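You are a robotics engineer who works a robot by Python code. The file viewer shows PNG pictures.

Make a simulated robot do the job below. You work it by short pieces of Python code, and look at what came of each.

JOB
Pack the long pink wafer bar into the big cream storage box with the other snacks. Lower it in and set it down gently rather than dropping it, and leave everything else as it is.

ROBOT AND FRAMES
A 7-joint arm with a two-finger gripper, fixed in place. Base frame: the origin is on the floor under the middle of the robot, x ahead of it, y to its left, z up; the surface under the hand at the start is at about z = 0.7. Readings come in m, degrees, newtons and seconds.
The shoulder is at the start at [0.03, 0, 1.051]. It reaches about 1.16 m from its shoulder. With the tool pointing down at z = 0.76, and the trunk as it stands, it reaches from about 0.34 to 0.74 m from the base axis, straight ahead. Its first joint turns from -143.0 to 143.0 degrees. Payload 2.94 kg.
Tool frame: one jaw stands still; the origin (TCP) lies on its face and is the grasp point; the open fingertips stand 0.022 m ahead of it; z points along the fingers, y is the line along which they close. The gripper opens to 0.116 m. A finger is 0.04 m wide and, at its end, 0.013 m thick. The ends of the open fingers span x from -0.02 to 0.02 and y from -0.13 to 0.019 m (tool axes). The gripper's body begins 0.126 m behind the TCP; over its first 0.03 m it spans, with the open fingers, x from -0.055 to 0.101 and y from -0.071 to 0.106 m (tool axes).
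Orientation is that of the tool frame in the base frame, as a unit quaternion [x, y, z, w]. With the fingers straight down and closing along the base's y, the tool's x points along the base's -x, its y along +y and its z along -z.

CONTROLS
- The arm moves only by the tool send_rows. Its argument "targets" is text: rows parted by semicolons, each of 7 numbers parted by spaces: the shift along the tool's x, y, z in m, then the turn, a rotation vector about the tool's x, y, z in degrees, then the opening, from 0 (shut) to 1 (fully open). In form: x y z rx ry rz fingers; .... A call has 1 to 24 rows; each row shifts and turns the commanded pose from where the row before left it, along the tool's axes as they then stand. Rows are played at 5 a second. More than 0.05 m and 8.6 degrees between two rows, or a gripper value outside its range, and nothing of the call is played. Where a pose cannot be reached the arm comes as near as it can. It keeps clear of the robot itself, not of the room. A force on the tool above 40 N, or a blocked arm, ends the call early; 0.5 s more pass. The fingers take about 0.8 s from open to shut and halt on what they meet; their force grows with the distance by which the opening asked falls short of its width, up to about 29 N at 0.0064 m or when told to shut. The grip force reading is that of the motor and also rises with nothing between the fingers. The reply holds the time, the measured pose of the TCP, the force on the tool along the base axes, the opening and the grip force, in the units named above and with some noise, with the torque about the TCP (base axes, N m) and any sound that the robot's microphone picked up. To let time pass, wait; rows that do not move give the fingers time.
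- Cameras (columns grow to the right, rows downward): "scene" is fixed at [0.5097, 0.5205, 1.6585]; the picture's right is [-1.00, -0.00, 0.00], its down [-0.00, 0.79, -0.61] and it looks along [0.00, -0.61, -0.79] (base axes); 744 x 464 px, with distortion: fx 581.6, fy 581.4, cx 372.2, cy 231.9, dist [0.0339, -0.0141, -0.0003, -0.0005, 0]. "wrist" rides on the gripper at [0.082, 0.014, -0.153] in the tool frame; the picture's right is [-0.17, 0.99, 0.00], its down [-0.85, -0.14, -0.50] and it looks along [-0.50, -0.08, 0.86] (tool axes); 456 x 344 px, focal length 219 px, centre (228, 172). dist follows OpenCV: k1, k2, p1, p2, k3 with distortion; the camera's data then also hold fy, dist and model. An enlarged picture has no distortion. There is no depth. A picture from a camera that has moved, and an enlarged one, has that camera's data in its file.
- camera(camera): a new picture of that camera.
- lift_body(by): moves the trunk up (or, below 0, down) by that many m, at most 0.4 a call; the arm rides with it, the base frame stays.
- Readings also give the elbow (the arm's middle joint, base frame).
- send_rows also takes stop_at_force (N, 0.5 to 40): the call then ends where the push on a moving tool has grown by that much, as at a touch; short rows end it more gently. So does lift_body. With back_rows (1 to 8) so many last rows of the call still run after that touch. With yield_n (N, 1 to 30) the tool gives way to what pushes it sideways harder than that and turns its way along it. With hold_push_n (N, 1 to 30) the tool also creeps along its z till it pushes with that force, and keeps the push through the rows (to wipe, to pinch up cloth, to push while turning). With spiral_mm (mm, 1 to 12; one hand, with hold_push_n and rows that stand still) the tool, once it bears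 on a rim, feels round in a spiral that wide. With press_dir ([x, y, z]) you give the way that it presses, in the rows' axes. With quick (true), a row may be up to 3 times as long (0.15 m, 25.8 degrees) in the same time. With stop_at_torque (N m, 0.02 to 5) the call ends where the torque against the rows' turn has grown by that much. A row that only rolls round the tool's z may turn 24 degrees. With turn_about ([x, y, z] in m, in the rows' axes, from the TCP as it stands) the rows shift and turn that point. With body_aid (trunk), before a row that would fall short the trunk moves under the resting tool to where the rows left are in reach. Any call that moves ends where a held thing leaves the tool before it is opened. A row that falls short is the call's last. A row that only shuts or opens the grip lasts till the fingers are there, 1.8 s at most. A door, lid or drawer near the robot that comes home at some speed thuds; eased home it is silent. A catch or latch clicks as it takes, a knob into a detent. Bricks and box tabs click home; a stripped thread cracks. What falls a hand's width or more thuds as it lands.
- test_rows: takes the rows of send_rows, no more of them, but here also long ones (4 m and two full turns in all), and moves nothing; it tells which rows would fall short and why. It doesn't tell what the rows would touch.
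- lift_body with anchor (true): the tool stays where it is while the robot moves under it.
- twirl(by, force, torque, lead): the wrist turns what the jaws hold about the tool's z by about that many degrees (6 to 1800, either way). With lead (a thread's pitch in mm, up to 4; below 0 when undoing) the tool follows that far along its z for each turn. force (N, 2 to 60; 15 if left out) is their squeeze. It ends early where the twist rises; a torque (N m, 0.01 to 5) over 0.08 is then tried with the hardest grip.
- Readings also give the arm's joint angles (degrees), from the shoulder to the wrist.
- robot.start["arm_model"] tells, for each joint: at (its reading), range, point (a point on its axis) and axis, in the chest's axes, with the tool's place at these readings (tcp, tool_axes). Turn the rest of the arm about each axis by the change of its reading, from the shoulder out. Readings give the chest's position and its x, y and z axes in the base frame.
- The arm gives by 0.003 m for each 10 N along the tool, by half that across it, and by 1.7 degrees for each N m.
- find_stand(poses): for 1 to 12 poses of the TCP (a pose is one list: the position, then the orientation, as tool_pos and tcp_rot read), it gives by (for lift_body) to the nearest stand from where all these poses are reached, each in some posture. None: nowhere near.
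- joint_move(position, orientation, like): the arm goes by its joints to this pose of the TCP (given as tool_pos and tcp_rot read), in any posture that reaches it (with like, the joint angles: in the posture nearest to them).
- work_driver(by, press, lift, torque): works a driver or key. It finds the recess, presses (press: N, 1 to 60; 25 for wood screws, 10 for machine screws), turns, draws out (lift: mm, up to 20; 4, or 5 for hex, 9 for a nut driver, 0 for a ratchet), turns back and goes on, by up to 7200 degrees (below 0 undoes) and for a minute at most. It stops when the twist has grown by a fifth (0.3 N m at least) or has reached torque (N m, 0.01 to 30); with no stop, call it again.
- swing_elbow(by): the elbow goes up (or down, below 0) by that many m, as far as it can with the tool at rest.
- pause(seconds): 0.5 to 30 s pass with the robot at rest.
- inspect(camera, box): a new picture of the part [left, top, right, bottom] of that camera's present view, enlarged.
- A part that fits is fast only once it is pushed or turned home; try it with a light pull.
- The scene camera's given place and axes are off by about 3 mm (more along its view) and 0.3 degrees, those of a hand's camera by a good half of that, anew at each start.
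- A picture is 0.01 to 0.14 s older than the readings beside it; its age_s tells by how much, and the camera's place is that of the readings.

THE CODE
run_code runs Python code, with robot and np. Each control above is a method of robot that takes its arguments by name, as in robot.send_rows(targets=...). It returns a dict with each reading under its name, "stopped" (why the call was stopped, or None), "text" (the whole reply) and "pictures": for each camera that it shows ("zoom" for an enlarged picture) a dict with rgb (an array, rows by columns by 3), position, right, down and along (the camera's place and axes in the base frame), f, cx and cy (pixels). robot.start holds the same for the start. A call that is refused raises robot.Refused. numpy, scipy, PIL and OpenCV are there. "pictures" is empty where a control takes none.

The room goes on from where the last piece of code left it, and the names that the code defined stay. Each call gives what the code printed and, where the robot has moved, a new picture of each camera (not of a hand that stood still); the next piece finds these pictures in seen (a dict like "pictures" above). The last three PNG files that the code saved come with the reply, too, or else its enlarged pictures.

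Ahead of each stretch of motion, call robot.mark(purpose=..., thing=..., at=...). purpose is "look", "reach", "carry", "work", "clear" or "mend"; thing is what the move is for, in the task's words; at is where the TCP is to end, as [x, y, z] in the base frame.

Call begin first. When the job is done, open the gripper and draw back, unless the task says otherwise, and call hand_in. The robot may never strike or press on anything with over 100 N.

Request:
begin()

```text
The code runs in /workdir/runs/start0.
time: 0.0
tool_pos: [0.5377, 0.0062, 1.116]
tcp_rot: [0.0, 1.0, 0.0, -0.001]
wrist_force: [-0.2, 0.8, 0.1]
torque: [0.01, 0.0, 0.01]
width: 0.116
grip_force: 0.1
joint angles: [-6.6, 8.8, 5.2, 20.2, -9.8, 24.2, 4.9]
elbow: [0.3333, -0.0121, 1.5263]
trunk travel left (down, up): [-0.23, 0.26]
chest position: [0.0014, 0.0, 1.1355]
chest axes: [[1.0, -0.0002, -0.0017], [0.0002, 1.0, 0.0], [0.0017, 0.0, 1.0]]
at 0 s; pictures: scene, wrist
```

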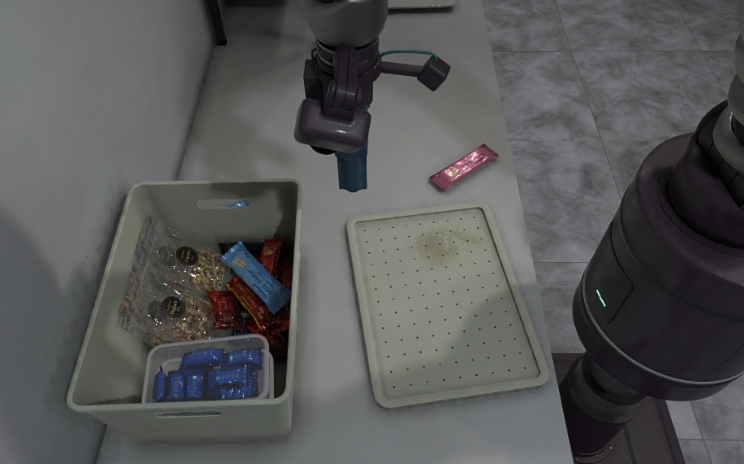

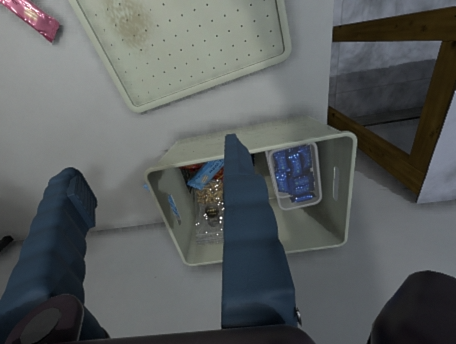

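```python
print(robot.start.keys())
for k,v in robot.start['pictures'].items():
    print(k,{a:b for a,b in v.items() if a!='rgb'})
print(robot.start['arm_model'])
r1=robot.inspect(camera='scene',box=[410,125,520,205])
r2=robot.inspect(camera='scene',box=[50,160,330,450])
r3=robot.inspect(camera='wrist',box=[0,0,100,76])
for r in (r1,r2,r3):
    print({a:b for a,b in r['pictures']['zoom'].items() if a!='rgb'}, r['pictures']['zoom']['rgb'].shape)
```

```text
dict_keys(['stopped', 'text', 'time', 'tool_pos', 'tcp_rot', 'wrist_force', 'torque', 'width', 'grip_force', 'joint angles', 'elbow', 'trunk travel left (down, up)', 'chest position', 'chest axes', 'pictures', 'arm_model'])
scene {'position': array([0.5097, 0.5205, 1.6585]), 'right': array([-1.    , -0.0039,  0.    ]), 'down': array([-0.0031,  0.7902, -0.6128]), 'along': array([ 0.0024, -0.6128, -0.7902]), 'f': 581.6, 'cx': 372.2, 'cy': 231.9, 'fy': 581.4, 'dist': array([ 0.0339, -0.0141, -0.0003, -0.0005,  0.    ]), 'model': 'radial', 'age_s': 0.047}
wrist {'position': array([0.455 , 0.0185, 1.2673]), 'right': array([1.654e-01, 9.862e-01, 4.000e-04]), 'down': array([ 0.8529, -0.1432,  0.502 ]), 'along': array([ 0.4951, -0.0827, -0.8648]), 'f': 219.1, 'cx': 228.0, 'cy': 172.0, 'age_s': 0.032}
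{'at': [-6.6, 8.78, 5.23, 20.19, -9.81, 24.24, 4.87], 'range': [[-141.0, 141.0], [-24.0, 37.0], [-36.0, 36.0], [-17.0, 37.0], [-164.0, 164.0], [-39.0, 39.0], [-172.0, 172.0]], 'point': [[0.0282, 0.0, -0.084], [0.0586, 0.0036, 0.1335], [0.1191, 0.0043, 0.2555], [0.3309, -0.0109, 0.3913], [0.3958, -0.0054, 0.3711], [0.5328, 0.0062, 0.246], [0.5329, 0.0062, 0.186]], 'axis': [[0.0017, 0.0, -1.0], [-0.3448, 2.9801, -0.0006], [1.782, 0.206, -0.8844], [-0.133, 3.9445, 0.6508], [0.9521, 0.0808, -0.2949], [-0.2537, 2.9893, -0.0005], [0.0023, 0.0, -1.0]], 'slides': [False, False, False, False, False, False, False], 'tcp': [0.5334, 0.0062, -0.017], 'tool_axes': [[-1.0, 0.0002, -0.0023], [0.0002, 1.0, 0.0], [0.0023, 0.0, -1.0]]}
{'position': array([0.5097, 0.5205, 1.6585]), 'right': array([-1.    , -0.0039,  0.    ]), 'down': array([-0.0031,  0.7902, -0.6128]), 'along': array([ 0.0024, -0.6128, -0.7902]), 'f': 3358.4, 'cx': -163.2, 'cy': 616.7, 'age_s': 0.047} (462, 744, 3)
{'position': array([0.5097, 0.5205, 1.6585]), 'right': array([-1.    , -0.0039,  0.    ]), 'down': array([-0.0031,  0.7902, -0.6128]), 'along': array([ 0.0024, -0.6128, -0.7902]), 'f': 929.1, 'cx': 601.1, 'cy': 114.7, 'age_s': 0.047} (462, 744, 3)
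{'position': array([0.455 , 0.0185, 1.2673]), 'right': array([1.654e-01, 9.862e-01, 4.000e-04]), 'down': array([ 0.8529, -0.1432,  0.502 ]), 'along': array([ 0.4951, -0.0827, -0.8648]), 'f': 991.9, 'cx': 1032.0, 'cy': 778.5, 'age_s': 0.032} (344, 456, 3)
at 0 s; pictures: 002_zoom.png, 003_zoom.png, 004_zoom.png
```

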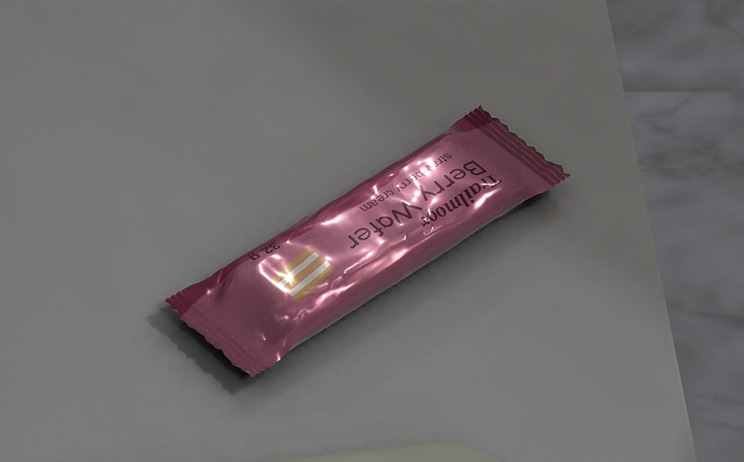

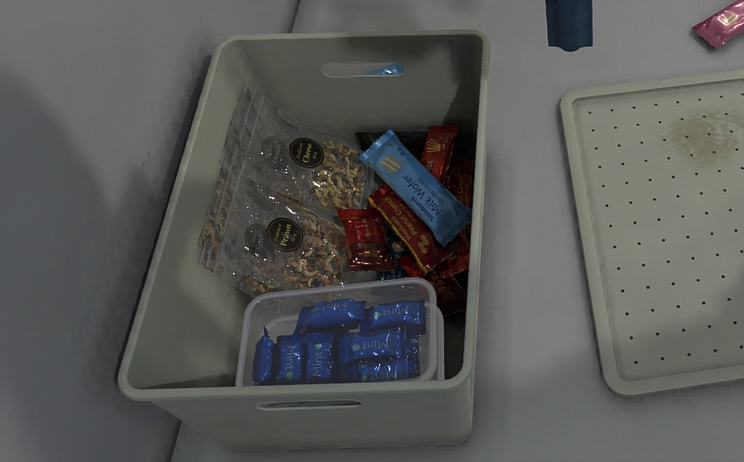

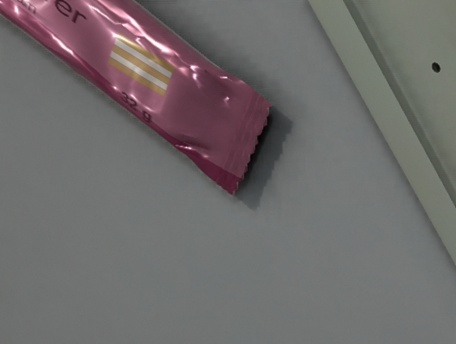

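```python
import cv2
from PIL import Image
from scipy.spatial.transform import Rotation as Rot
def ray(p,uv):
    if 'dist' in p:
        K=np.array([[p['f'],0,p['cx']],[0,p.get('fy',p['f']),p['cy']],[0,0,1.]])
        x,y=cv2.undistortPoints(np.array([[uv]],float),K,np.array(p['dist']))[0,0]
    else:
        x=(uv[0]-p['cx'])/p['f'];y=(uv[1]-p['cy'])/p['f']
    d=p['along']+x*p['right']+y*p['down']
    return np.array(p['position']),d/np.linalg.norm(d)
def onz(p,uv,z):
    o,d=ray(p,uv);return o+d*(z-o[2])/d[2]
def tri(*obs):
    A=np.zeros((3,3));b=np.zeros(3);R=[]
    for p,uv in obs:
        o,d=ray(p,uv);M=np.eye(3)-np.outer(d,d);A+=M;b+=M@o;R.append((o,M))
    X=np.linalg.solve(A,b)
    return X.round(4),[round(float(np.linalg.norm(M@(X-o))),4) for o,M in R]
def proj(p,X):
    v=np.array(X)-p['position'];z=v@p['along']
    x=v@p['right']/z;y=v@p['down']/z
    if 'dist' in p:
        k1,k2,p1,p2,k3=p['dist'];r=x*x+y*y;s=1+k1*r+k2*r*r
        x,y=x*s+2*p1*x*y+p2*(r+2*x*x),y*s+p1*(r+2*y*y)+2*p2*x*y
    return np.array([p['cx']+p['f']*x,p['cy']+p['f']*y])
S0=robot.start['pictures']['scene'];W0=robot.start['pictures']['wrist']
Z1=r1['pictures']['zoom'];Z2=r2['pictures']['zoom'];Z3=r3['pictures']['zoom']
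print(tri((Z1,(166,300)),(Z3,(234,196))),tri((Z1,(252,376)),(Z3,(272,104))))
for uv in [(166,300),(252,376),(481,106),(570,176)]: print(onz(Z1,uv,0.71))
print('rim')
print(tri((S0,(299,181)),(W0,(146,172))),tri((S0,(132,184)),(W0,(186,264))),tri((S0,(69,406)),(W0,(347,245))),tri((S0,(290,401)),(W0,(355,134))))
r4=robot.inspect(camera='wrist',box=[130,110,370,280]);Z4=r4['pictures']['zoom']
r5=robot.inspect(camera='wrist',box=[160,140,260,250]);Z5=r5['pictures']['zoom']
r6=robot.inspect(camera='scene',box=[110,210,310,360]);Z6=r6['pictures']['zoom']
```

```text
(array([ 0.3912, -0.3407,  0.7412]), [0.0009, 0.0009]) (array([ 0.3607, -0.3091,  0.7342]), [0.0008, 0.0008])
[ 0.38624359 -0.3700943   0.71      ]
[ 0.35590223 -0.33094438  0.71      ]
[ 0.25258108 -0.47793793  0.71      ]
[ 0.22170828 -0.43809934  0.71      ]
rim
(array([ 0.6388, -0.1727,  0.9058]), [0.0029, 0.0029]) (array([ 0.9367, -0.178 ,  0.888 ]), [0.0042, 0.0042]) (array([0.9097, 0.2293, 0.9041]), [0.0015, 0.0015]) (array([0.6241, 0.2183, 0.898 ]), [0.0027, 0.0027])
at 0 s; pictures: 005_zoom.png, 006_zoom.png, 007_zoom.png
```

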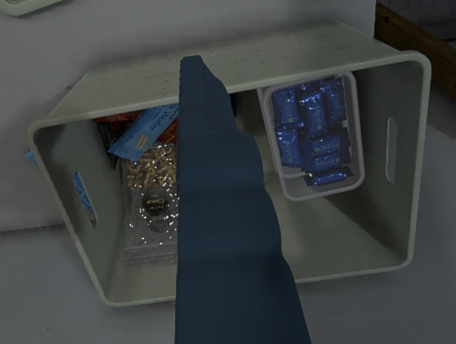

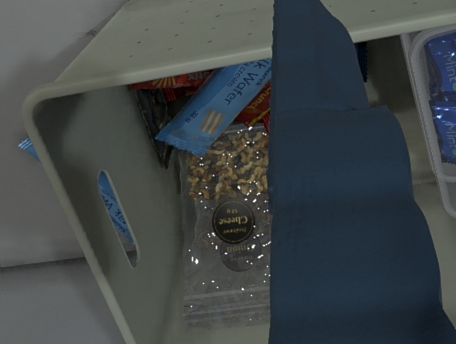

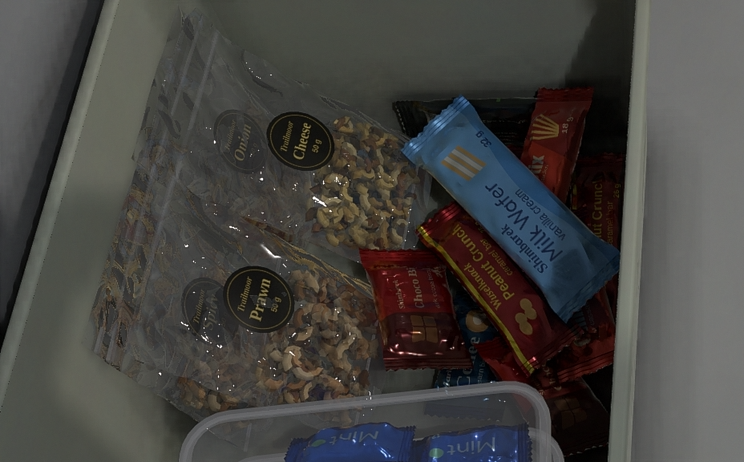

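```python
print('milk',tri((Z6,(462,97)),(Z5,(156,137))),tri((Z6,(403,150)),(Z5,(199,153))),tri((Z6,(463,163)),(Z5,(212,122))))
print('cheese',tri((Z6,(300,141)),(Z5,(233,221))),'onion',tri((Z6,(241,141)),(Z5,(240,252))))
r7=robot.inspect(camera='wrist',box=[60,0,200,120]);Z7=r7['pictures']['zoom']
r8=robot.inspect(camera='scene',box=[335,195,505,305]);Z8=r8['pictures']['zoom']
r9=robot.inspect(camera='scene',box=[280,30,460,200]);Z9=r9['pictures']['zoom']
```

```text
milk (array([ 0.7652, -0.1491,  0.7612]), [0.0021, 0.0021]) (array([ 0.8007, -0.1206,  0.7431]), [0.0027, 0.0027]) (array([ 0.756 , -0.096 ,  0.7653]), [0.0023, 0.0023])
cheese (array([ 0.8489, -0.0955,  0.7878]), [0.0026, 0.0026]) onion (array([ 0.8846, -0.0958,  0.7885]), [0.0015, 0.0015])
at 0 s; pictures: 008_zoom.png, 009_zoom.png, 010_zoom.png
```

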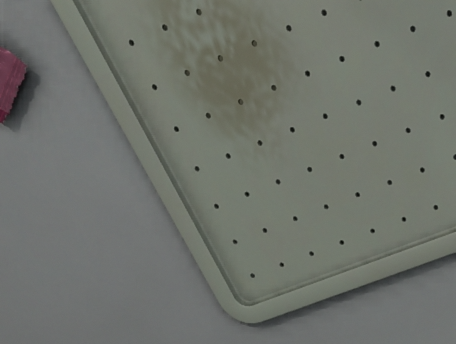

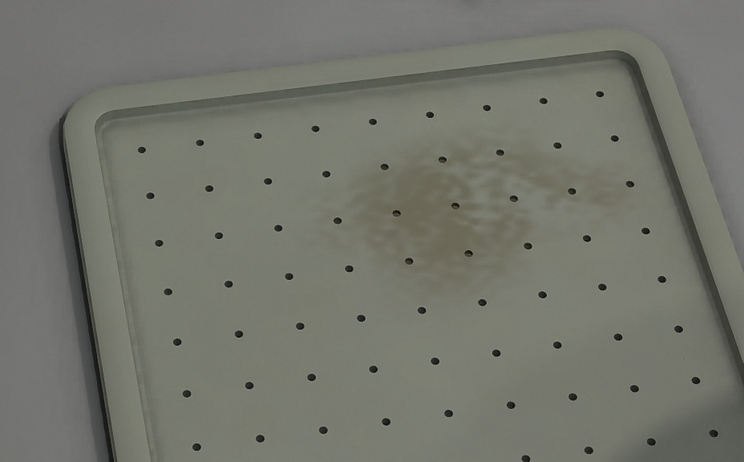

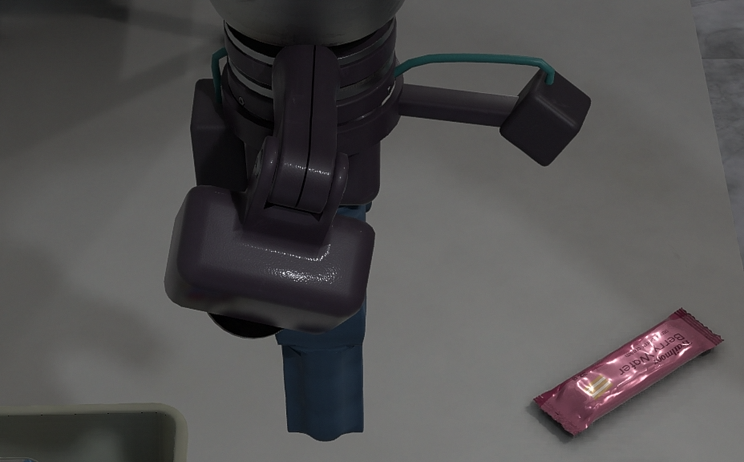

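```python
for a,b in [((141,150),(252,275)),((200,143),(235,242)),((258,135),(216,206)),((315,128),(197,169)),((373,121),(176,129)),((430,115),(154,87)),((487,108),(131,42)),((150,196),(282,265)),((177,342),(373,231))]:
    print(tri((Z8,a),(Z7,b)))
for z in (0.725,0.735):
    C=np.array([onz(Z1,uv,z) for uv in [(166,300),(252,376),(481,106),(570,176)]]);print(C.round(4),C.mean(0))
    d=(C[0]+C[1]-C[2]-C[3])/2;print(np.linalg.norm(d),np.degrees(np.arctan2(d[1],d[0])),np.linalg.norm(C[0]-C[1]))
def Rz(yaw,lean=0,leandir=0):
    R=Rot.from_euler('z',yaw,degrees=True)*Rot.from_quat([0,1,0,0])
    a=np.radians(leandir)
    # lean: fingertips point outward toward leandir
    return Rot.from_rotvec(np.radians(lean)*np.array([np.sin(a),-np.cos(a),0]))*R
print(Rz(0,10,0).as_matrix())
for P,R in [((0.31,-0.385,0.745),Rz(39)),((0.76,-0.04,0.80),Rz(0)),((0.76,-0.04,0.80),Rz(90)),((0.80,-0.04,0.79),Rz(90)),((0.80,-0.04,0.79),Rz(90,10)),((0.78,-0.04,0.79),Rz(60))]:
    print(P,robot.find_stand(poses=[list(P)+list(R.as_quat())])['text'])
```

```text
(array([ 0.5263, -0.2143,  0.714 ]), [0.0014, 0.0014])
(array([ 0.498 , -0.217 ,  0.7167]), [0.0007, 0.0007])
(array([ 0.4697, -0.2209,  0.7184]), [0.0006, 0.0006])
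(array([ 0.4421, -0.2243,  0.72  ]), [0.0002, 0.0002])
(array([ 0.4137, -0.2288,  0.72  ]), [0.0001, 0.0001])
(array([ 0.3855, -0.2342,  0.7181]), [0.0004, 0.0004])
(array([ 0.3573, -0.2381,  0.7187]), [0.0006, 0.0006])
(array([ 0.5221, -0.186 ,  0.7146]), [0.0008, 0.0008])
(array([ 0.5091, -0.1038,  0.7119]), [0.0006, 0.0006])
[[ 0.3882 -0.356   0.725 ]
 [ 0.3583 -0.3175  0.725 ]
 [ 0.2566 -0.4621  0.725 ]
 [ 0.2263 -0.4229  0.725 ]] [ 0.3073601  -0.38964428  0.725     ]
0.16901898746552105 38.752740518568075 0.048747637226742954
[[ 0.3895 -0.3466  0.735 ]
 [ 0.36   -0.3085  0.735 ]
 [ 0.2594 -0.4516  0.735 ]
 [ 0.2293 -0.4128  0.735 ]] [ 0.30952764 -0.37989448  0.735     ]
0.1672083930631052 38.75274051856809 0.04822543436411065
[[-0.98480775  0.          0.17364818]
 [ 0.          1.          0.        ]
 [-0.17364818  0.         -0.98480775]]
(0.31, -0.385, 0.745) by: 0.0
(0.76, -0.04, 0.8) by: 0.0
(0.76, -0.04, 0.8) by: -0.1
(0.8, -0.04, 0.79) by: None
(0.8, -0.04, 0.79) by: 0.0
(0.78, -0.04, 0.79) by: None
at 0 s; pictures: scene, wrist
```

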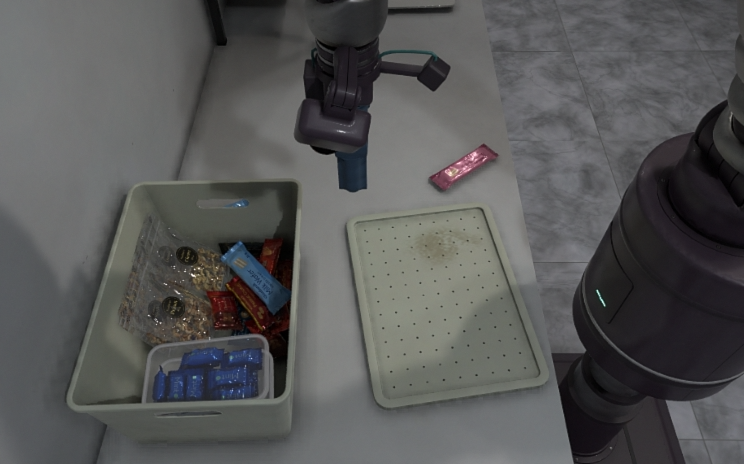

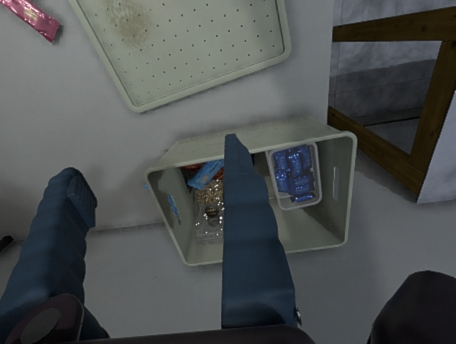

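```python
from scipy.spatial.transform import Slerp
last=robot.start
def pose(r=None):
    r=r or last
    return np.array(r['tool_pos'],float),Rot.from_quat(r['tcp_rot'])
def mkrows(P0,R0,Ps,Rs,gs):
    out=[];p,R=P0,R0
    for q,Q,g in zip(Ps,Rs,gs):
        d=R.inv().apply(q-p);w=np.degrees((R.inv()*Q).as_rotvec())
        out.append(' '.join('%.5f'%v for v in d)+' '+' '.join('%.3f'%v for v in w)+' %.3f'%g)
        p,R=q,Q
    return '; '.join(out)
def ease(n,a=0.25,b=0.3):
    t=(np.arange(n)+0.5)/n
    v=np.minimum(1,np.minimum(t/a if a else 1,(1-t)/b if b else 1))*np.ones(n)
    return np.cumsum(v)/v.sum()
def bez(ctrl,s):
    ctrl=np.array(ctrl,float);t=np.linspace(0,1,400);pts=[]
    for u in t:
        c=ctrl.copy()
        while len(c)>1:c=c[:-1]*(1-u)+c[1:]*u
        pts.append(c[0])
    pts=np.array(pts);L=np.r_[0,np.cumsum(np.linalg.norm(np.diff(pts,axis=0),axis=1))]
    return np.array([np.interp(s*L[-1],L,pts[:,k]) for k in range(3)]).T
def plan(ctrl,R1,g0,g1,n,a=0.25,b=0.3,rot=(0,0.9),start=None):
    P0,R0=start or pose();s=np.clip(ease(n,a,b),0,1)
    Ps=bez([P0]+list(ctrl),s)
    u=np.clip((s-rot[0])/(rot[1]-rot[0]),0,1)
    Rs=Slerp([0,1],Rot.concatenate([R0,R1]))(u)
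    Rs=[Rs[i] for i in range(n)]
    rows=mkrows(P0,R0,Ps,Rs,g0+(g1-g0)*u)
    A=np.array([[float(x) for x in r.split()] for r in rows.split(';')])
    print('max step',np.linalg.norm(A[:,:3],axis=1).max().round(4),np.linalg.norm(A[:,3:6],axis=1).max().round(2))
    return rows,Ps
Rg=Rz(38.75);yg=Rg.apply([0,1,0]);Cb=np.array([0.3085,-0.385,0.73])
Pp=Cb+yg*0.029;Pp[2]=0.81
print(Pp,yg)
rows,Ps=plan([Pp+[0.02,0.03,0.18],Pp],Rg,1,0.62,18)
print(robot.test_rows(targets=rows+'; 0 0 0.075 0 0 0 0.62')['text'])
```

```text
[ 0.29034822 -0.36238335  0.81      ] [-0.62592347  0.77988448  0.        ]
max step 0.0429 3.29
every row is in reach
at 0 s; pictures: scene, wrist
```

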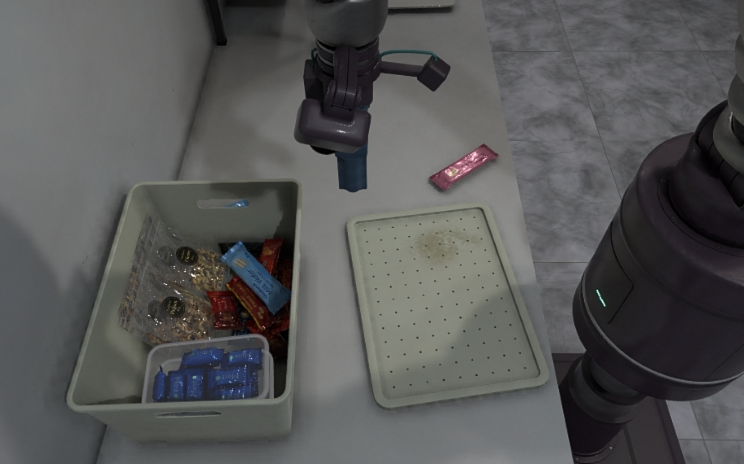

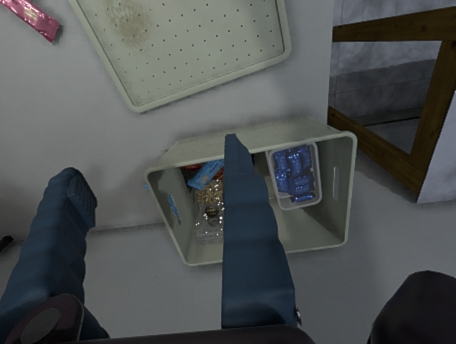

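```python
robot.mark(purpose='reach',thing='long pink wafer bar',at=[float(v) for v in Pp])
last=robot.send_rows(targets=rows)
print(last['text'])
W1=robot.camera(camera='wrist')['pictures']['wrist']
Image.fromarray(W1['rgb']).resize((1368,1032),Image.LANCZOS).save('w1.png')
```

```text
time: 4.6
tool_pos: [0.2908, -0.3629, 0.8118]
tcp_rot: [-0.332, 0.943, -0.001, 0.001]
wrist_force: [-0.2, -0.4, 0.9]
torque: [0.01, 0.01, -0.02]
width: 0.0727
grip_force: 0.0
joint angles: [46.0, 16.2, 15.5, 28.5, -57.7, 7.9, -53.6]
elbow: [0.2091, -0.3375, 1.3275]
joints allow a turn about the tool's z of: [310.0, -120.0]
trunk travel left (down, up): [-0.23, 0.26]
chest position: [0.001, -0.0015, 1.1359]
chest axes: [[1.0, 0.0, -0.0011], [0.0, 1.0, 0.0017], [0.0011, -0.0017, 1.0]]
at 5 s; pictures: scene, wrist, w1.png
```

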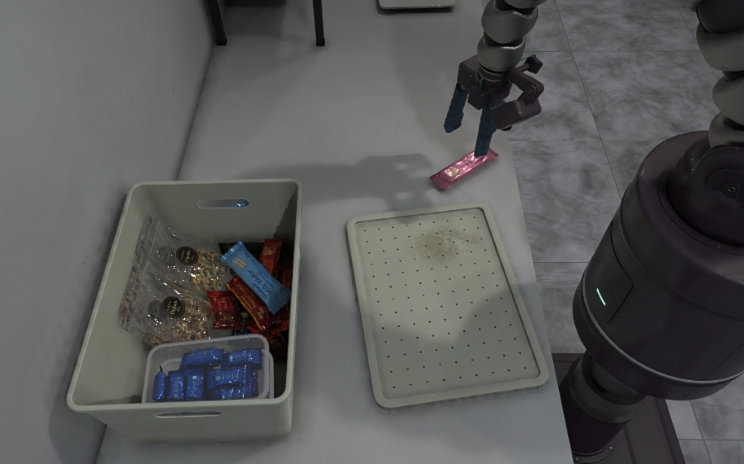

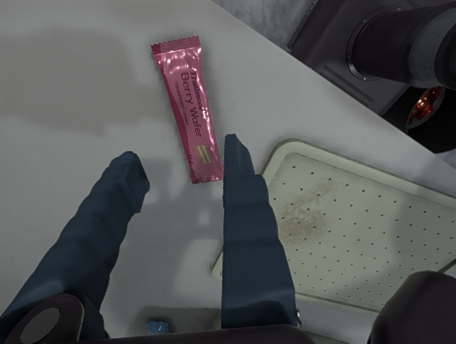

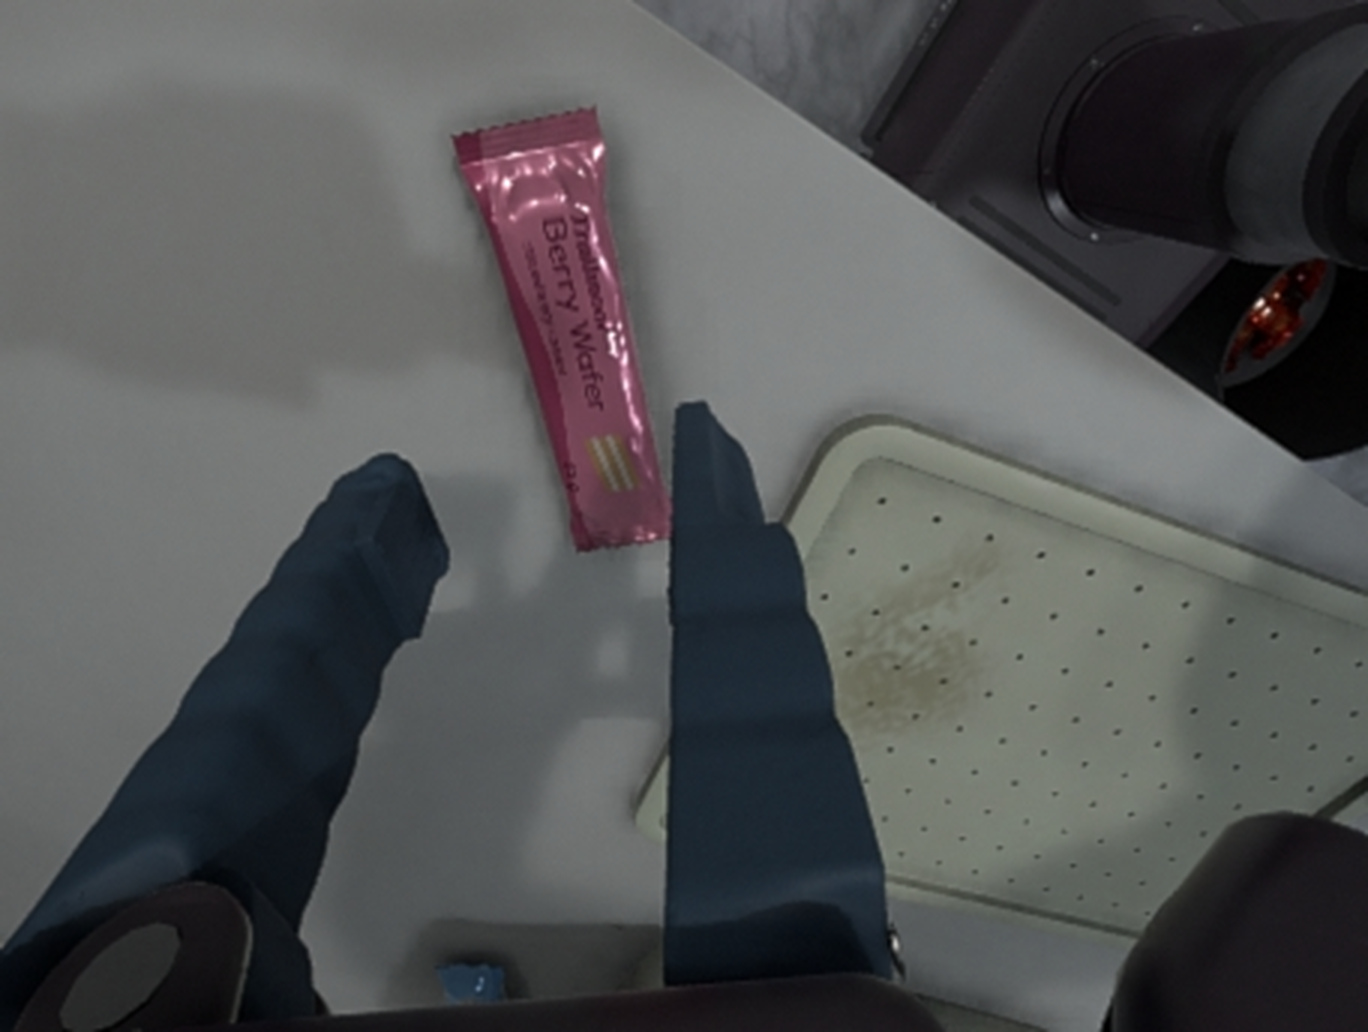

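```python
Za=robot.inspect(camera='wrist',box=[130,25,240,108])['pictures']['zoom']
Zb=robot.inspect(camera='wrist',box=[145,110,255,193])['pictures']['zoom']
Zc=robot.inspect(camera='wrist',box=[250,130,380,228])['pictures']['zoom']
def up(p,name,k=2):
    im=Image.fromarray(p['rgb']);im.resize((im.width*k,im.height*k),Image.LANCZOS).save(name)
up(Za,'a.png');up(Zb,'b.png');up(Z1,'c.png')
```

```text
at 5 s; pictures: a.png, b.png, c.png
```

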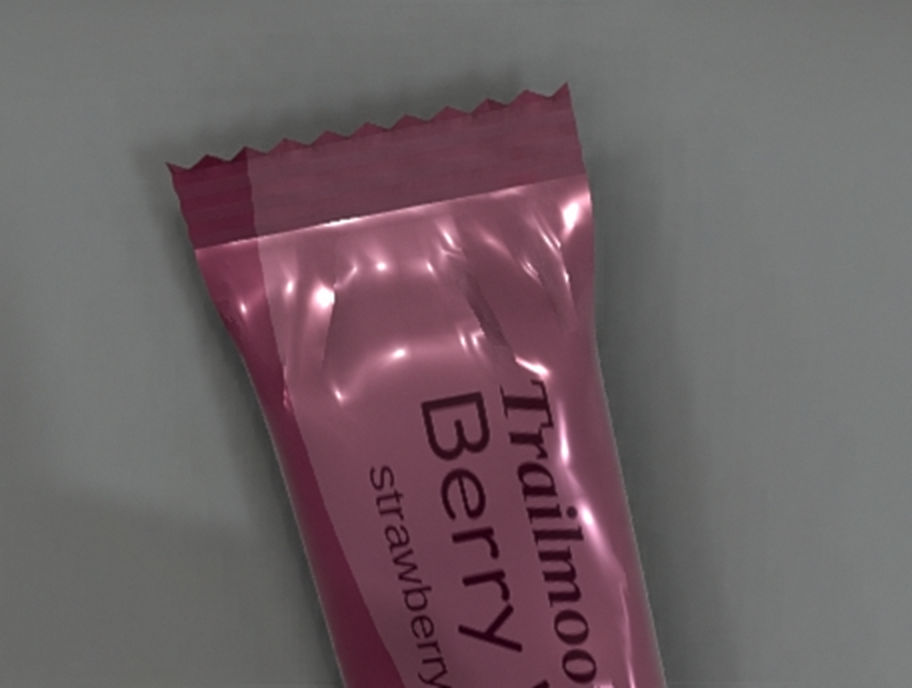

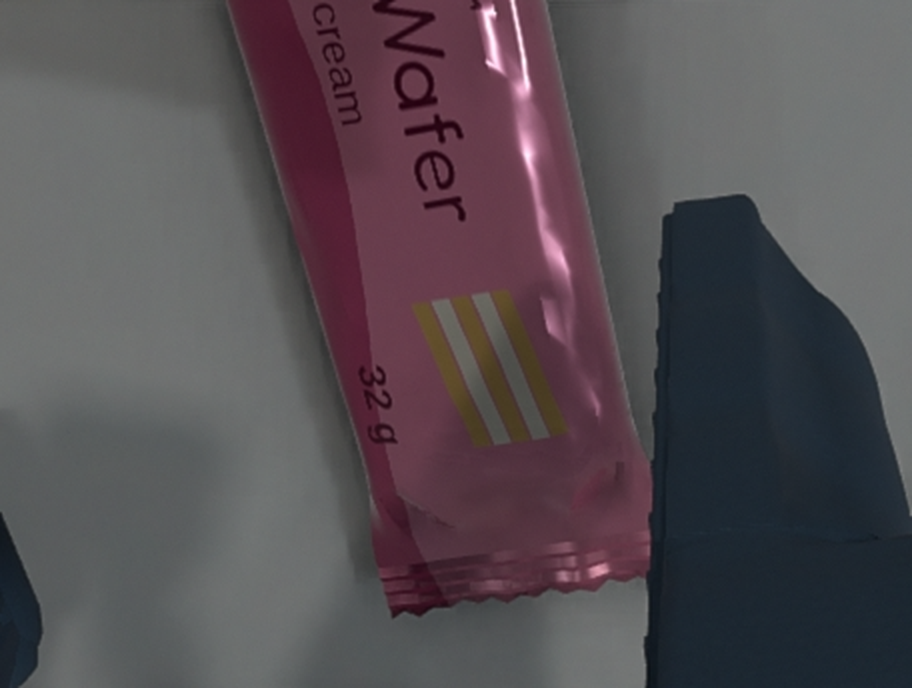

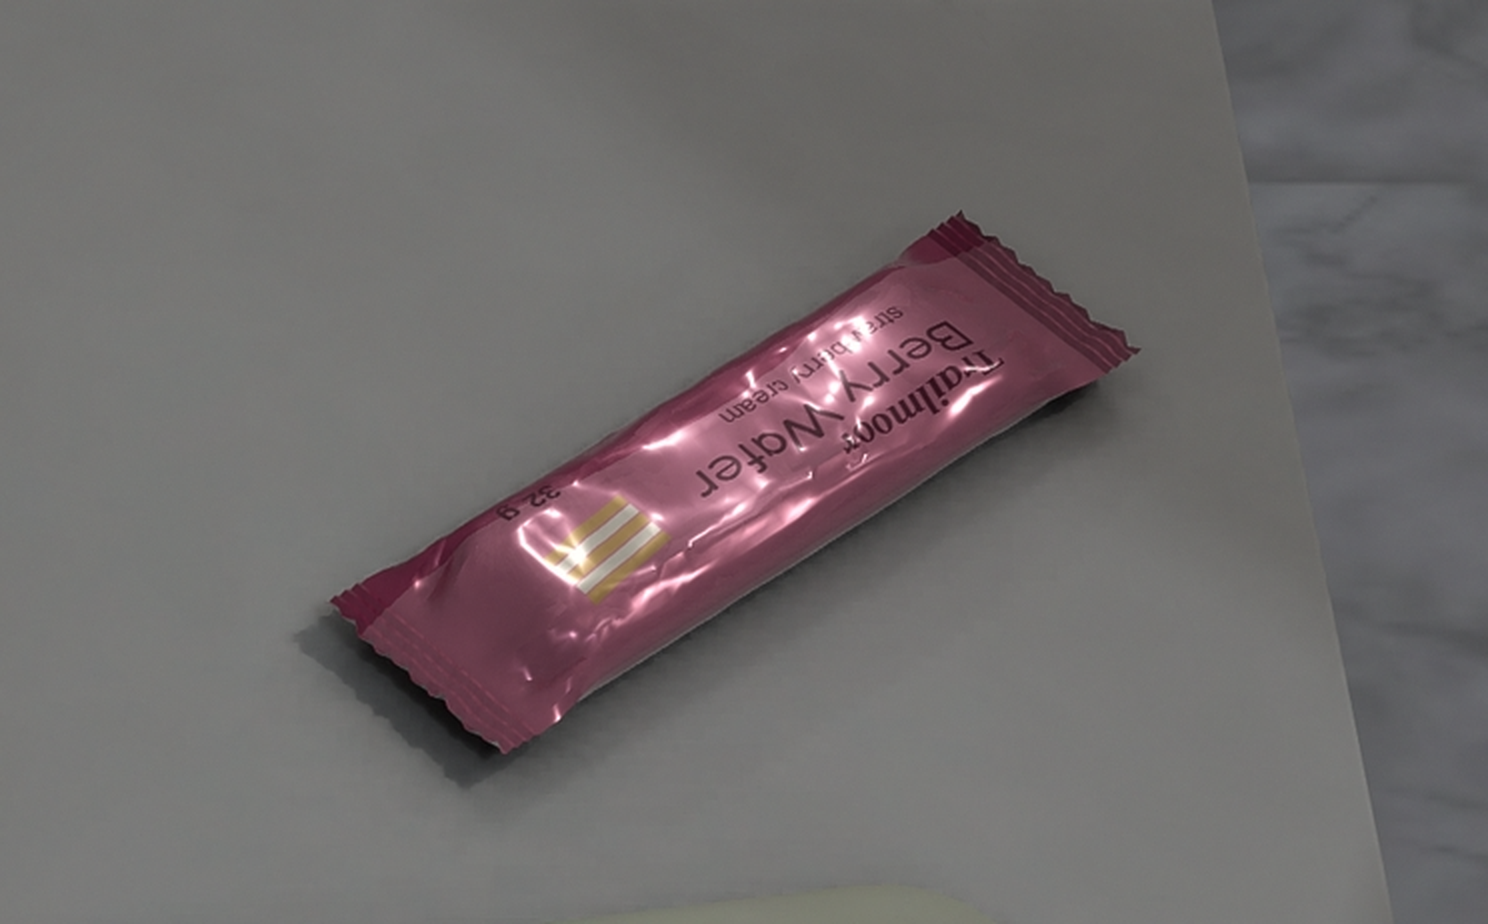

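```python
h=lambda u,v:(u/2,v/2)
P,R=pose()
T=lambda X:R.inv().apply(np.array(X)-P).round(4)
for nm,obs in dict(c1=[(Za,h(166,162)),(Z1,h(962,211))],c2=[(Za,h(568,83)),(Z1,h(1141,351))],c3=[(Zb,h(392,617)),(Z1,h(331,600))],c3w=[(Zb,h(392,617)),(Z3,(234,196))],
  B=[(Za,h(424,402)),(Z1,h(947,322))],r=[(Zb,h(464,220)),(Z1,h(701,497))],logo=[(Zb,h(568,433)),(Z1,h(596,603))],logo2=[(Zb,h(412,304)),(Z1,h(621,496))],logow=[(Zb,h(568,433)),(Z3,(173,70))],logo2w=[(Zb,h(412,304)),(Z3,(108,62))]).items():
    X,e=tri(*obs);print(nm,X,e,T(X))
for z in (0.722,0.73):
  print(z)
  for p,uv in [(Za,h(343,686)),(Za,h(667,686)),(Zb,h(228,2)),(Zb,h(549,2)),(Zb,h(310,280)),(Zb,h(600,280)),(Za,h(290,480)),(Za,h(620,480))]: print(T(onz(p,uv,z)))
t3=lambda u,v:(u/3,v/3)
for a,b in [((600,94),(882,500)),((543,101),(852,551)),((487,108),(824,597)),((614,138),(936,519))]:
    print(tri((Z8,a),(W1,t3(*b))))
print(tri((Z7,(131,42)),(W1,t3(824,597))))
# table edge: intersect
for z in (0.70,0.71,0.72,0.73):
    a=onz(Z1,h(1212,0),z);b=onz(Z1,h(1391,922),z);c=onz(W1,t3(637,2),z);d=onz(W1,t3(1300,457),z)
    n=np.cross(b-a,[0,0,1]);n/=np.linalg.norm(n);print(z,a.round(3),b.round(3),(c-a)@n,(d-a)@n)
```

```text
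c1 [ 0.2542 -0.4702  0.7173] [0.0004, 0.0004] [ 0.0959 -0.0605  0.0945]
c2 [ 0.2236 -0.4324  0.716 ] [0.0003, 0.0003] [ 0.096  -0.0118  0.0957]
c3 [ 0.3861 -0.3666  0.7127] [0.001, 0.001] [-0.0718 -0.0623  0.0993]
c3w [ 0.3884 -0.3648  0.7069] [0.0007, 0.0007] [-0.0748 -0.0624  0.1052]
B [ 0.2622 -0.4331  0.7228] [0.0004, 0.0004] [ 0.0664 -0.0366  0.089 ]
r [ 0.3143 -0.3867  0.7208] [0.0008, 0.0008] [-0.0033 -0.033   0.0911]
logo [ 0.3369 -0.3584  0.7212] [0.0007, 0.0007] [-0.0386 -0.0251  0.0907]
logo2 [ 0.3297 -0.3876  0.7202] [0.0007, 0.0007] [-0.0147 -0.0434  0.0917]
logow [ 0.339  -0.3572  0.7161] [0.0002, 0.0002] [-0.041  -0.0255  0.0958]
logo2w [ 0.3314 -0.3865  0.7141] [0.0005, 0.0005] [-0.0167 -0.0436  0.0978]
0.722
[ 0.0352 -0.0562  0.0899]
[ 0.0281 -0.0143  0.0898]
[ 0.0324 -0.0558  0.0899]
[ 0.0253 -0.014   0.0898]
[-0.0077 -0.0558  0.09  ]
[-0.0145 -0.0149  0.0899]
[ 0.0606 -0.0552  0.0899]
[ 0.0538 -0.0148  0.0898]
0.73
[ 0.0368 -0.0539  0.0819]
[ 0.0299 -0.0134  0.0818]
[ 0.0341 -0.0534  0.0819]
[ 0.0273 -0.0131  0.0818]
[-0.0046 -0.0535  0.0819]
[-0.0113 -0.014   0.0818]
[ 0.0614 -0.0529  0.0819]
[ 0.0548 -0.0139  0.0818]
(array([ 0.2972, -0.258 ,  0.7058]), [0.0001, 0.0001])
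(array([ 0.326 , -0.2534,  0.7056]), [0.0001, 0.0001])
(array([ 0.3545, -0.249 ,  0.7054]), [0.0001, 0.0001])
(array([ 0.2931, -0.2302,  0.7053]), [0.0002, 0.0002])
(array([ 0.3556, -0.2465,  0.7018]), [0.0008, 0.0008])
0.7 [ 0.19  -0.553  0.7  ] [ 0.191 -0.298  0.7  ] 0.002179092845853965 0.00010006986838016776
0.71 [ 0.193 -0.542  0.71 ] [ 0.195 -0.289  0.71 ] -0.00019866543684036875 -0.002198577950939914
0.72 [ 0.197 -0.53   0.72 ] [ 0.198 -0.281  0.72 ] -0.002576423719534701 -0.004497225770260036
0.73 [ 0.2   -0.519  0.73 ] [ 0.201 -0.272  0.73 ] -0.0049541820022290265 -0.006795873589580243
at 5 s; pictures: none, as the robot has not moved
```

```python
P,R=pose()
Pg=P+R.apply([0.011,-0.012,0]);Pg[2]=0.7265
rows,Ps=plan([Pg+[0,0,0.05],Pg],Rg,0.62,0.56,7,a=0.3,b=0.5)
robot.mark(purpose='reach',thing='long pink wafer bar',at=[float(v) for v in Pg])
last=robot.send_rows(targets=rows)
print(Pg,last['text'])
W2=robot.camera(camera='wrist')['pictures']['wrist'];up(W2,'w2.png',3)
```

```text
max step 0.0206 0.04
[ 0.28974397 -0.37914452  0.7265    ] time: 6.3
tool_pos: [0.2866, -0.3782, 0.726]
tcp_rot: [-0.33, 0.944, 0.005, -0.001]
wrist_force: [0.4, 0.4, 0.8]
torque: [-0.02, -0.02, 0.02]
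width: 0.065
grip_force: 0.0
joint angles: [43.2, 21.0, 17.3, 25.9, -57.8, 6.0, -56.7]
elbow: [0.2326, -0.3593, 1.2491]
joints allow a turn about the tool's z of: [300.0, -110.0]
trunk travel left (down, up): [-0.23, 0.26]
chest position: [0.0012, -0.0017, 1.1359]
chest axes: [[1.0, 0.0, -0.0012], [0.0, 1.0, 0.0019], [0.0012, -0.0019, 1.0]]
at 6 s; pictures: scene, wrist, w2.png
```

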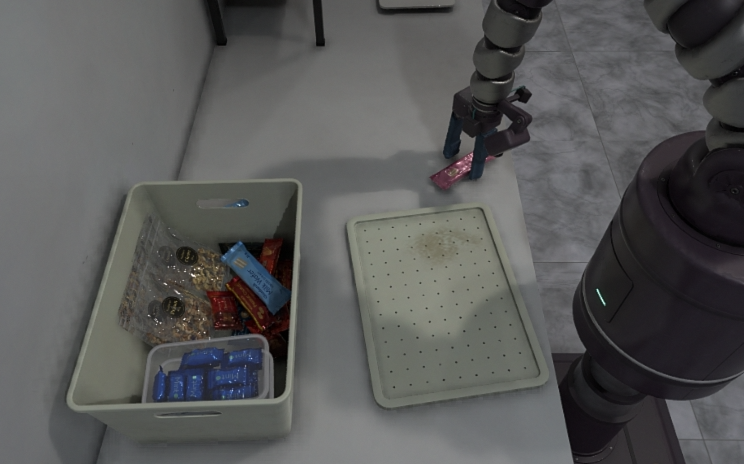

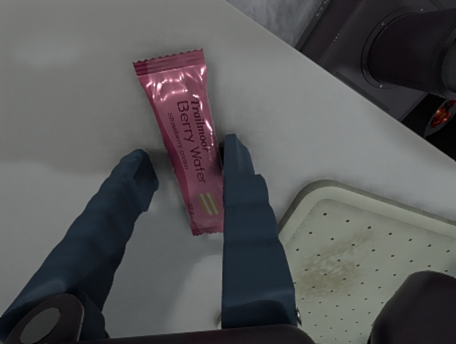

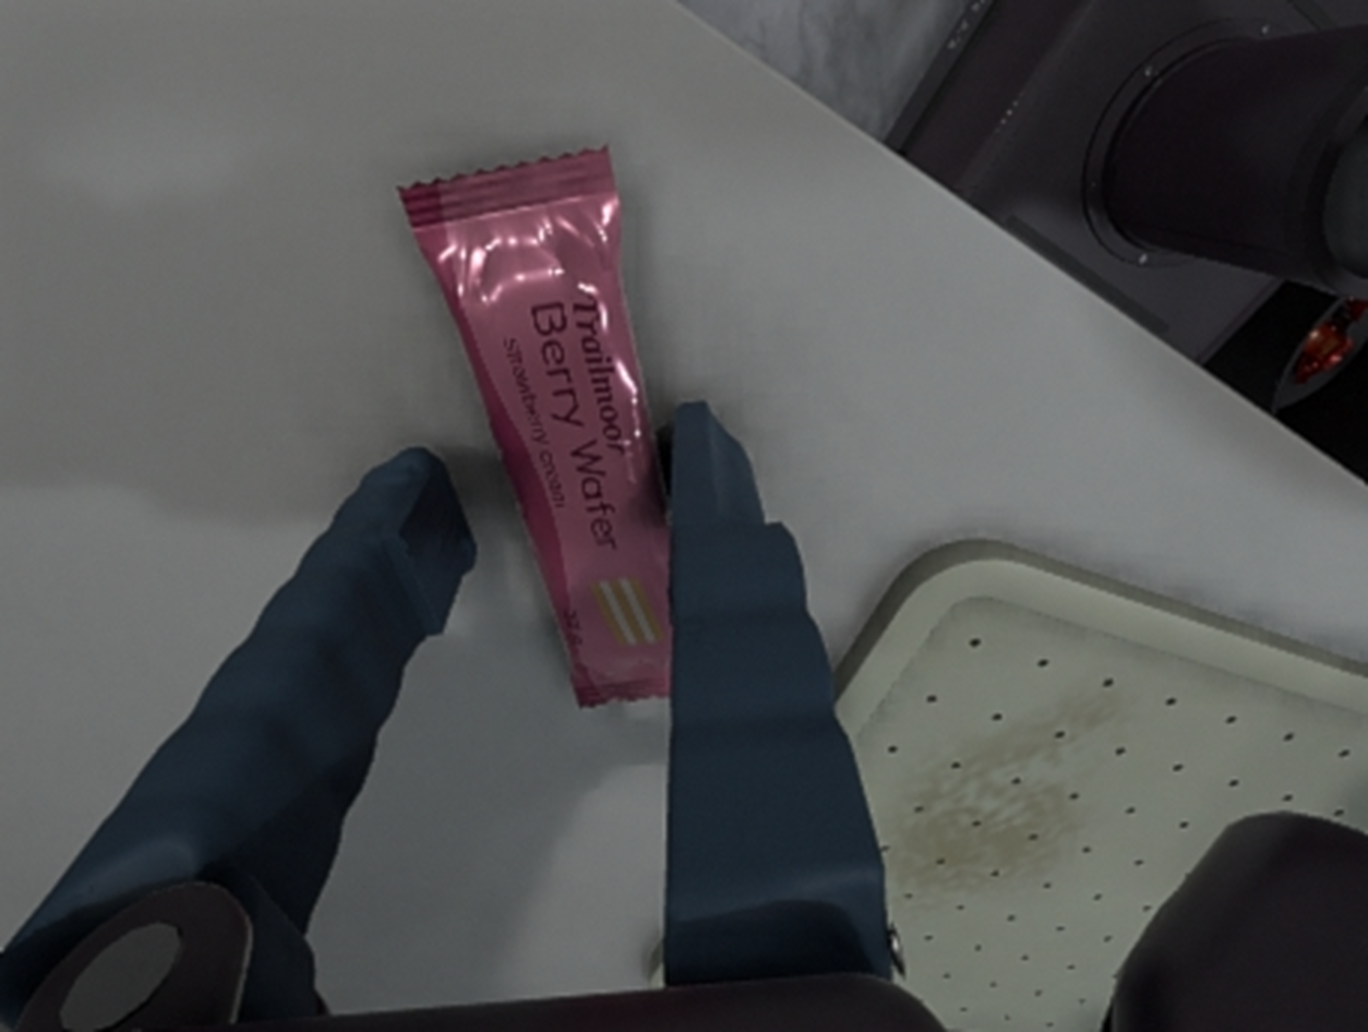

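```python
P,R=pose()
robot.mark(purpose='reach',thing='long pink wafer bar',at=[float(v) for v in P+R.apply([0,-0.003,0])])
last=robot.send_rows(targets='0 -0.0015 0 0 0 0 0.47; 0 -0.0015 0 0 0 0 0.39; 0 0 0 0 0 0 0.335')
print(last['text'])
W3=robot.camera(camera='wrist')['pictures']['wrist'];up(W3,'w3.png',3)
Zs=robot.inspect(camera='scene',box=[410,120,520,200])['pictures']['zoom'];up(Zs,'s.png',1)
```

```text
time: 7.3
tool_pos: [0.291, -0.3807, 0.7247]
tcp_rot: [-0.331, 0.943, 0.001, -0.002]
wrist_force: [-0.5, -0.4, -0.1]
torque: [0.04, 0.02, 0.0]
width: 0.0388
grip_force: 0.3
joint angles: [42.7, 21.0, 17.3, 25.7, -57.6, 6.0, -56.6]
elbow: [0.2316, -0.3617, 1.2481]
joints allow a turn about the tool's z of: [300.0, -110.0]
trunk travel left (down, up): [-0.23, 0.26]
chest position: [0.0011, -0.0017, 1.1359]
chest axes: [[1.0, 0.0, -0.0012], [0.0, 1.0, 0.0018], [0.0012, -0.0018, 1.0]]
at 7 s; pictures: scene, wrist, w3.png, s.png
```

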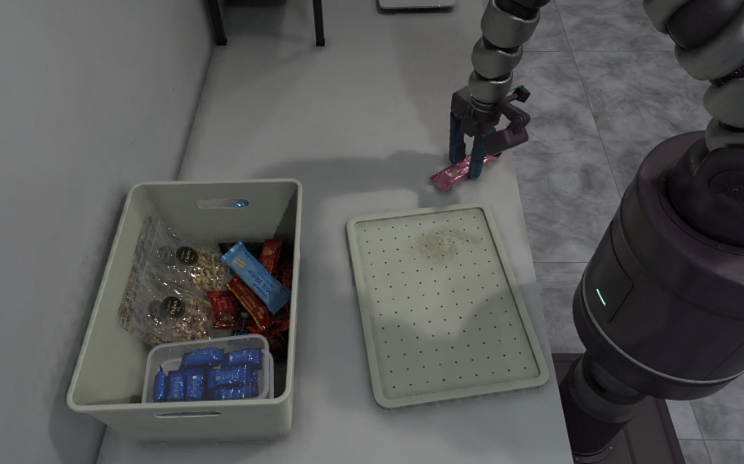

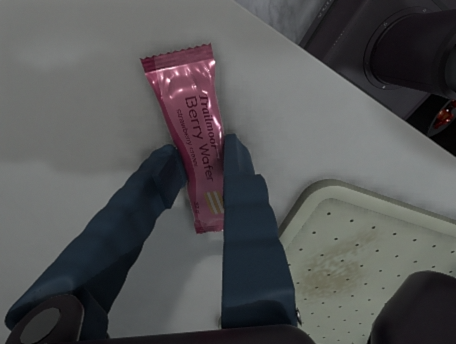

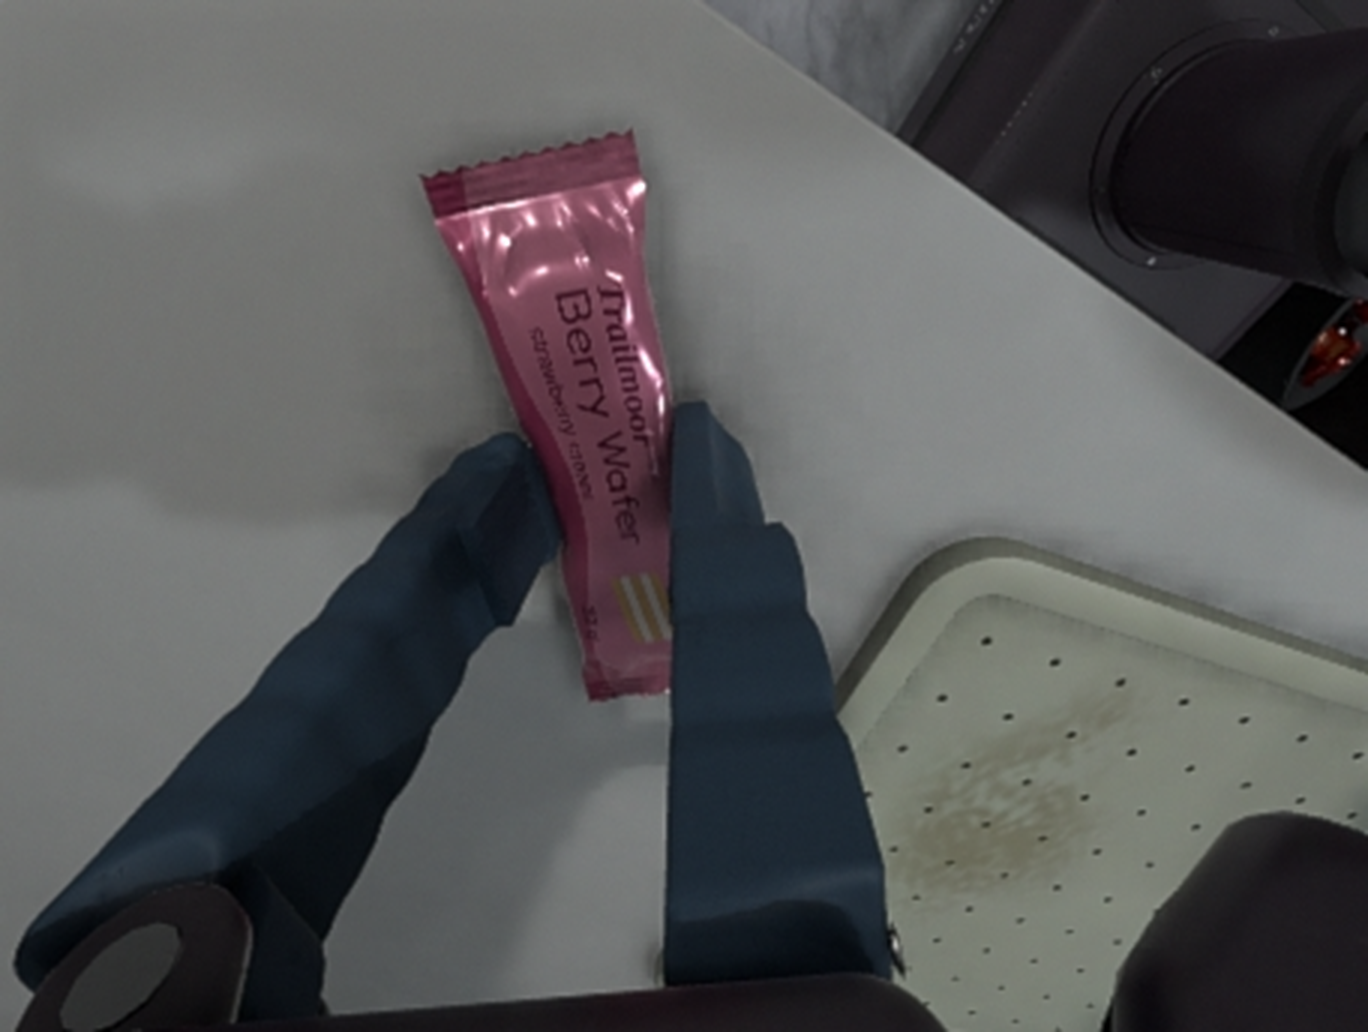

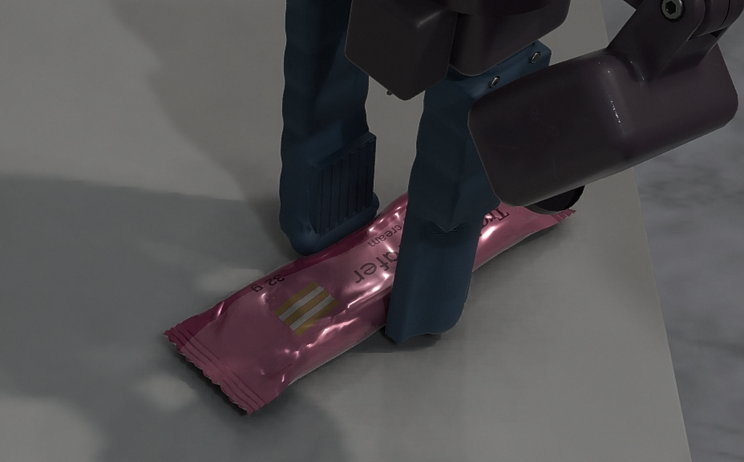

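```python
last=robot.send_rows(targets='0 0 0 0 0 0 0.295')
print(last['text'])
W3=robot.inspect(camera='wrist',box=[80,30,340,240])['pictures']['zoom'];up(W3,'w3.png',2)
Zs=robot.inspect(camera='scene',box=[410,120,520,200])['pictures']['zoom'];up(Zs,'s.png',1)
```

```text
time: 8.0
tool_pos: [0.2906, -0.3805, 0.7249]
tcp_rot: [-0.331, 0.944, 0.001, 0.001]
wrist_force: [0.3, 0.6, 0.0]
mean force: [-0.06, 0.31, 0.21]
torque: [-0.01, 0.02, -0.01]
width: 0.032
grip_force: 0.1
joint angles: [43.2, 21.0, 17.2, 25.8, -57.9, 5.8, -56.6]
elbow: [0.2312, -0.3586, 1.2494]
joints allow a turn about the tool's z of: [300.0, -110.0]
trunk travel left (down, up): [-0.23, 0.26]
chest position: [0.0012, -0.0017, 1.1359]
chest axes: [[1.0, 0.0, -0.0012], [0.0, 1.0, 0.0019], [0.0012, -0.0019, 1.0]]
at 8 s; pictures: scene, wrist, w3.png, s.png
```

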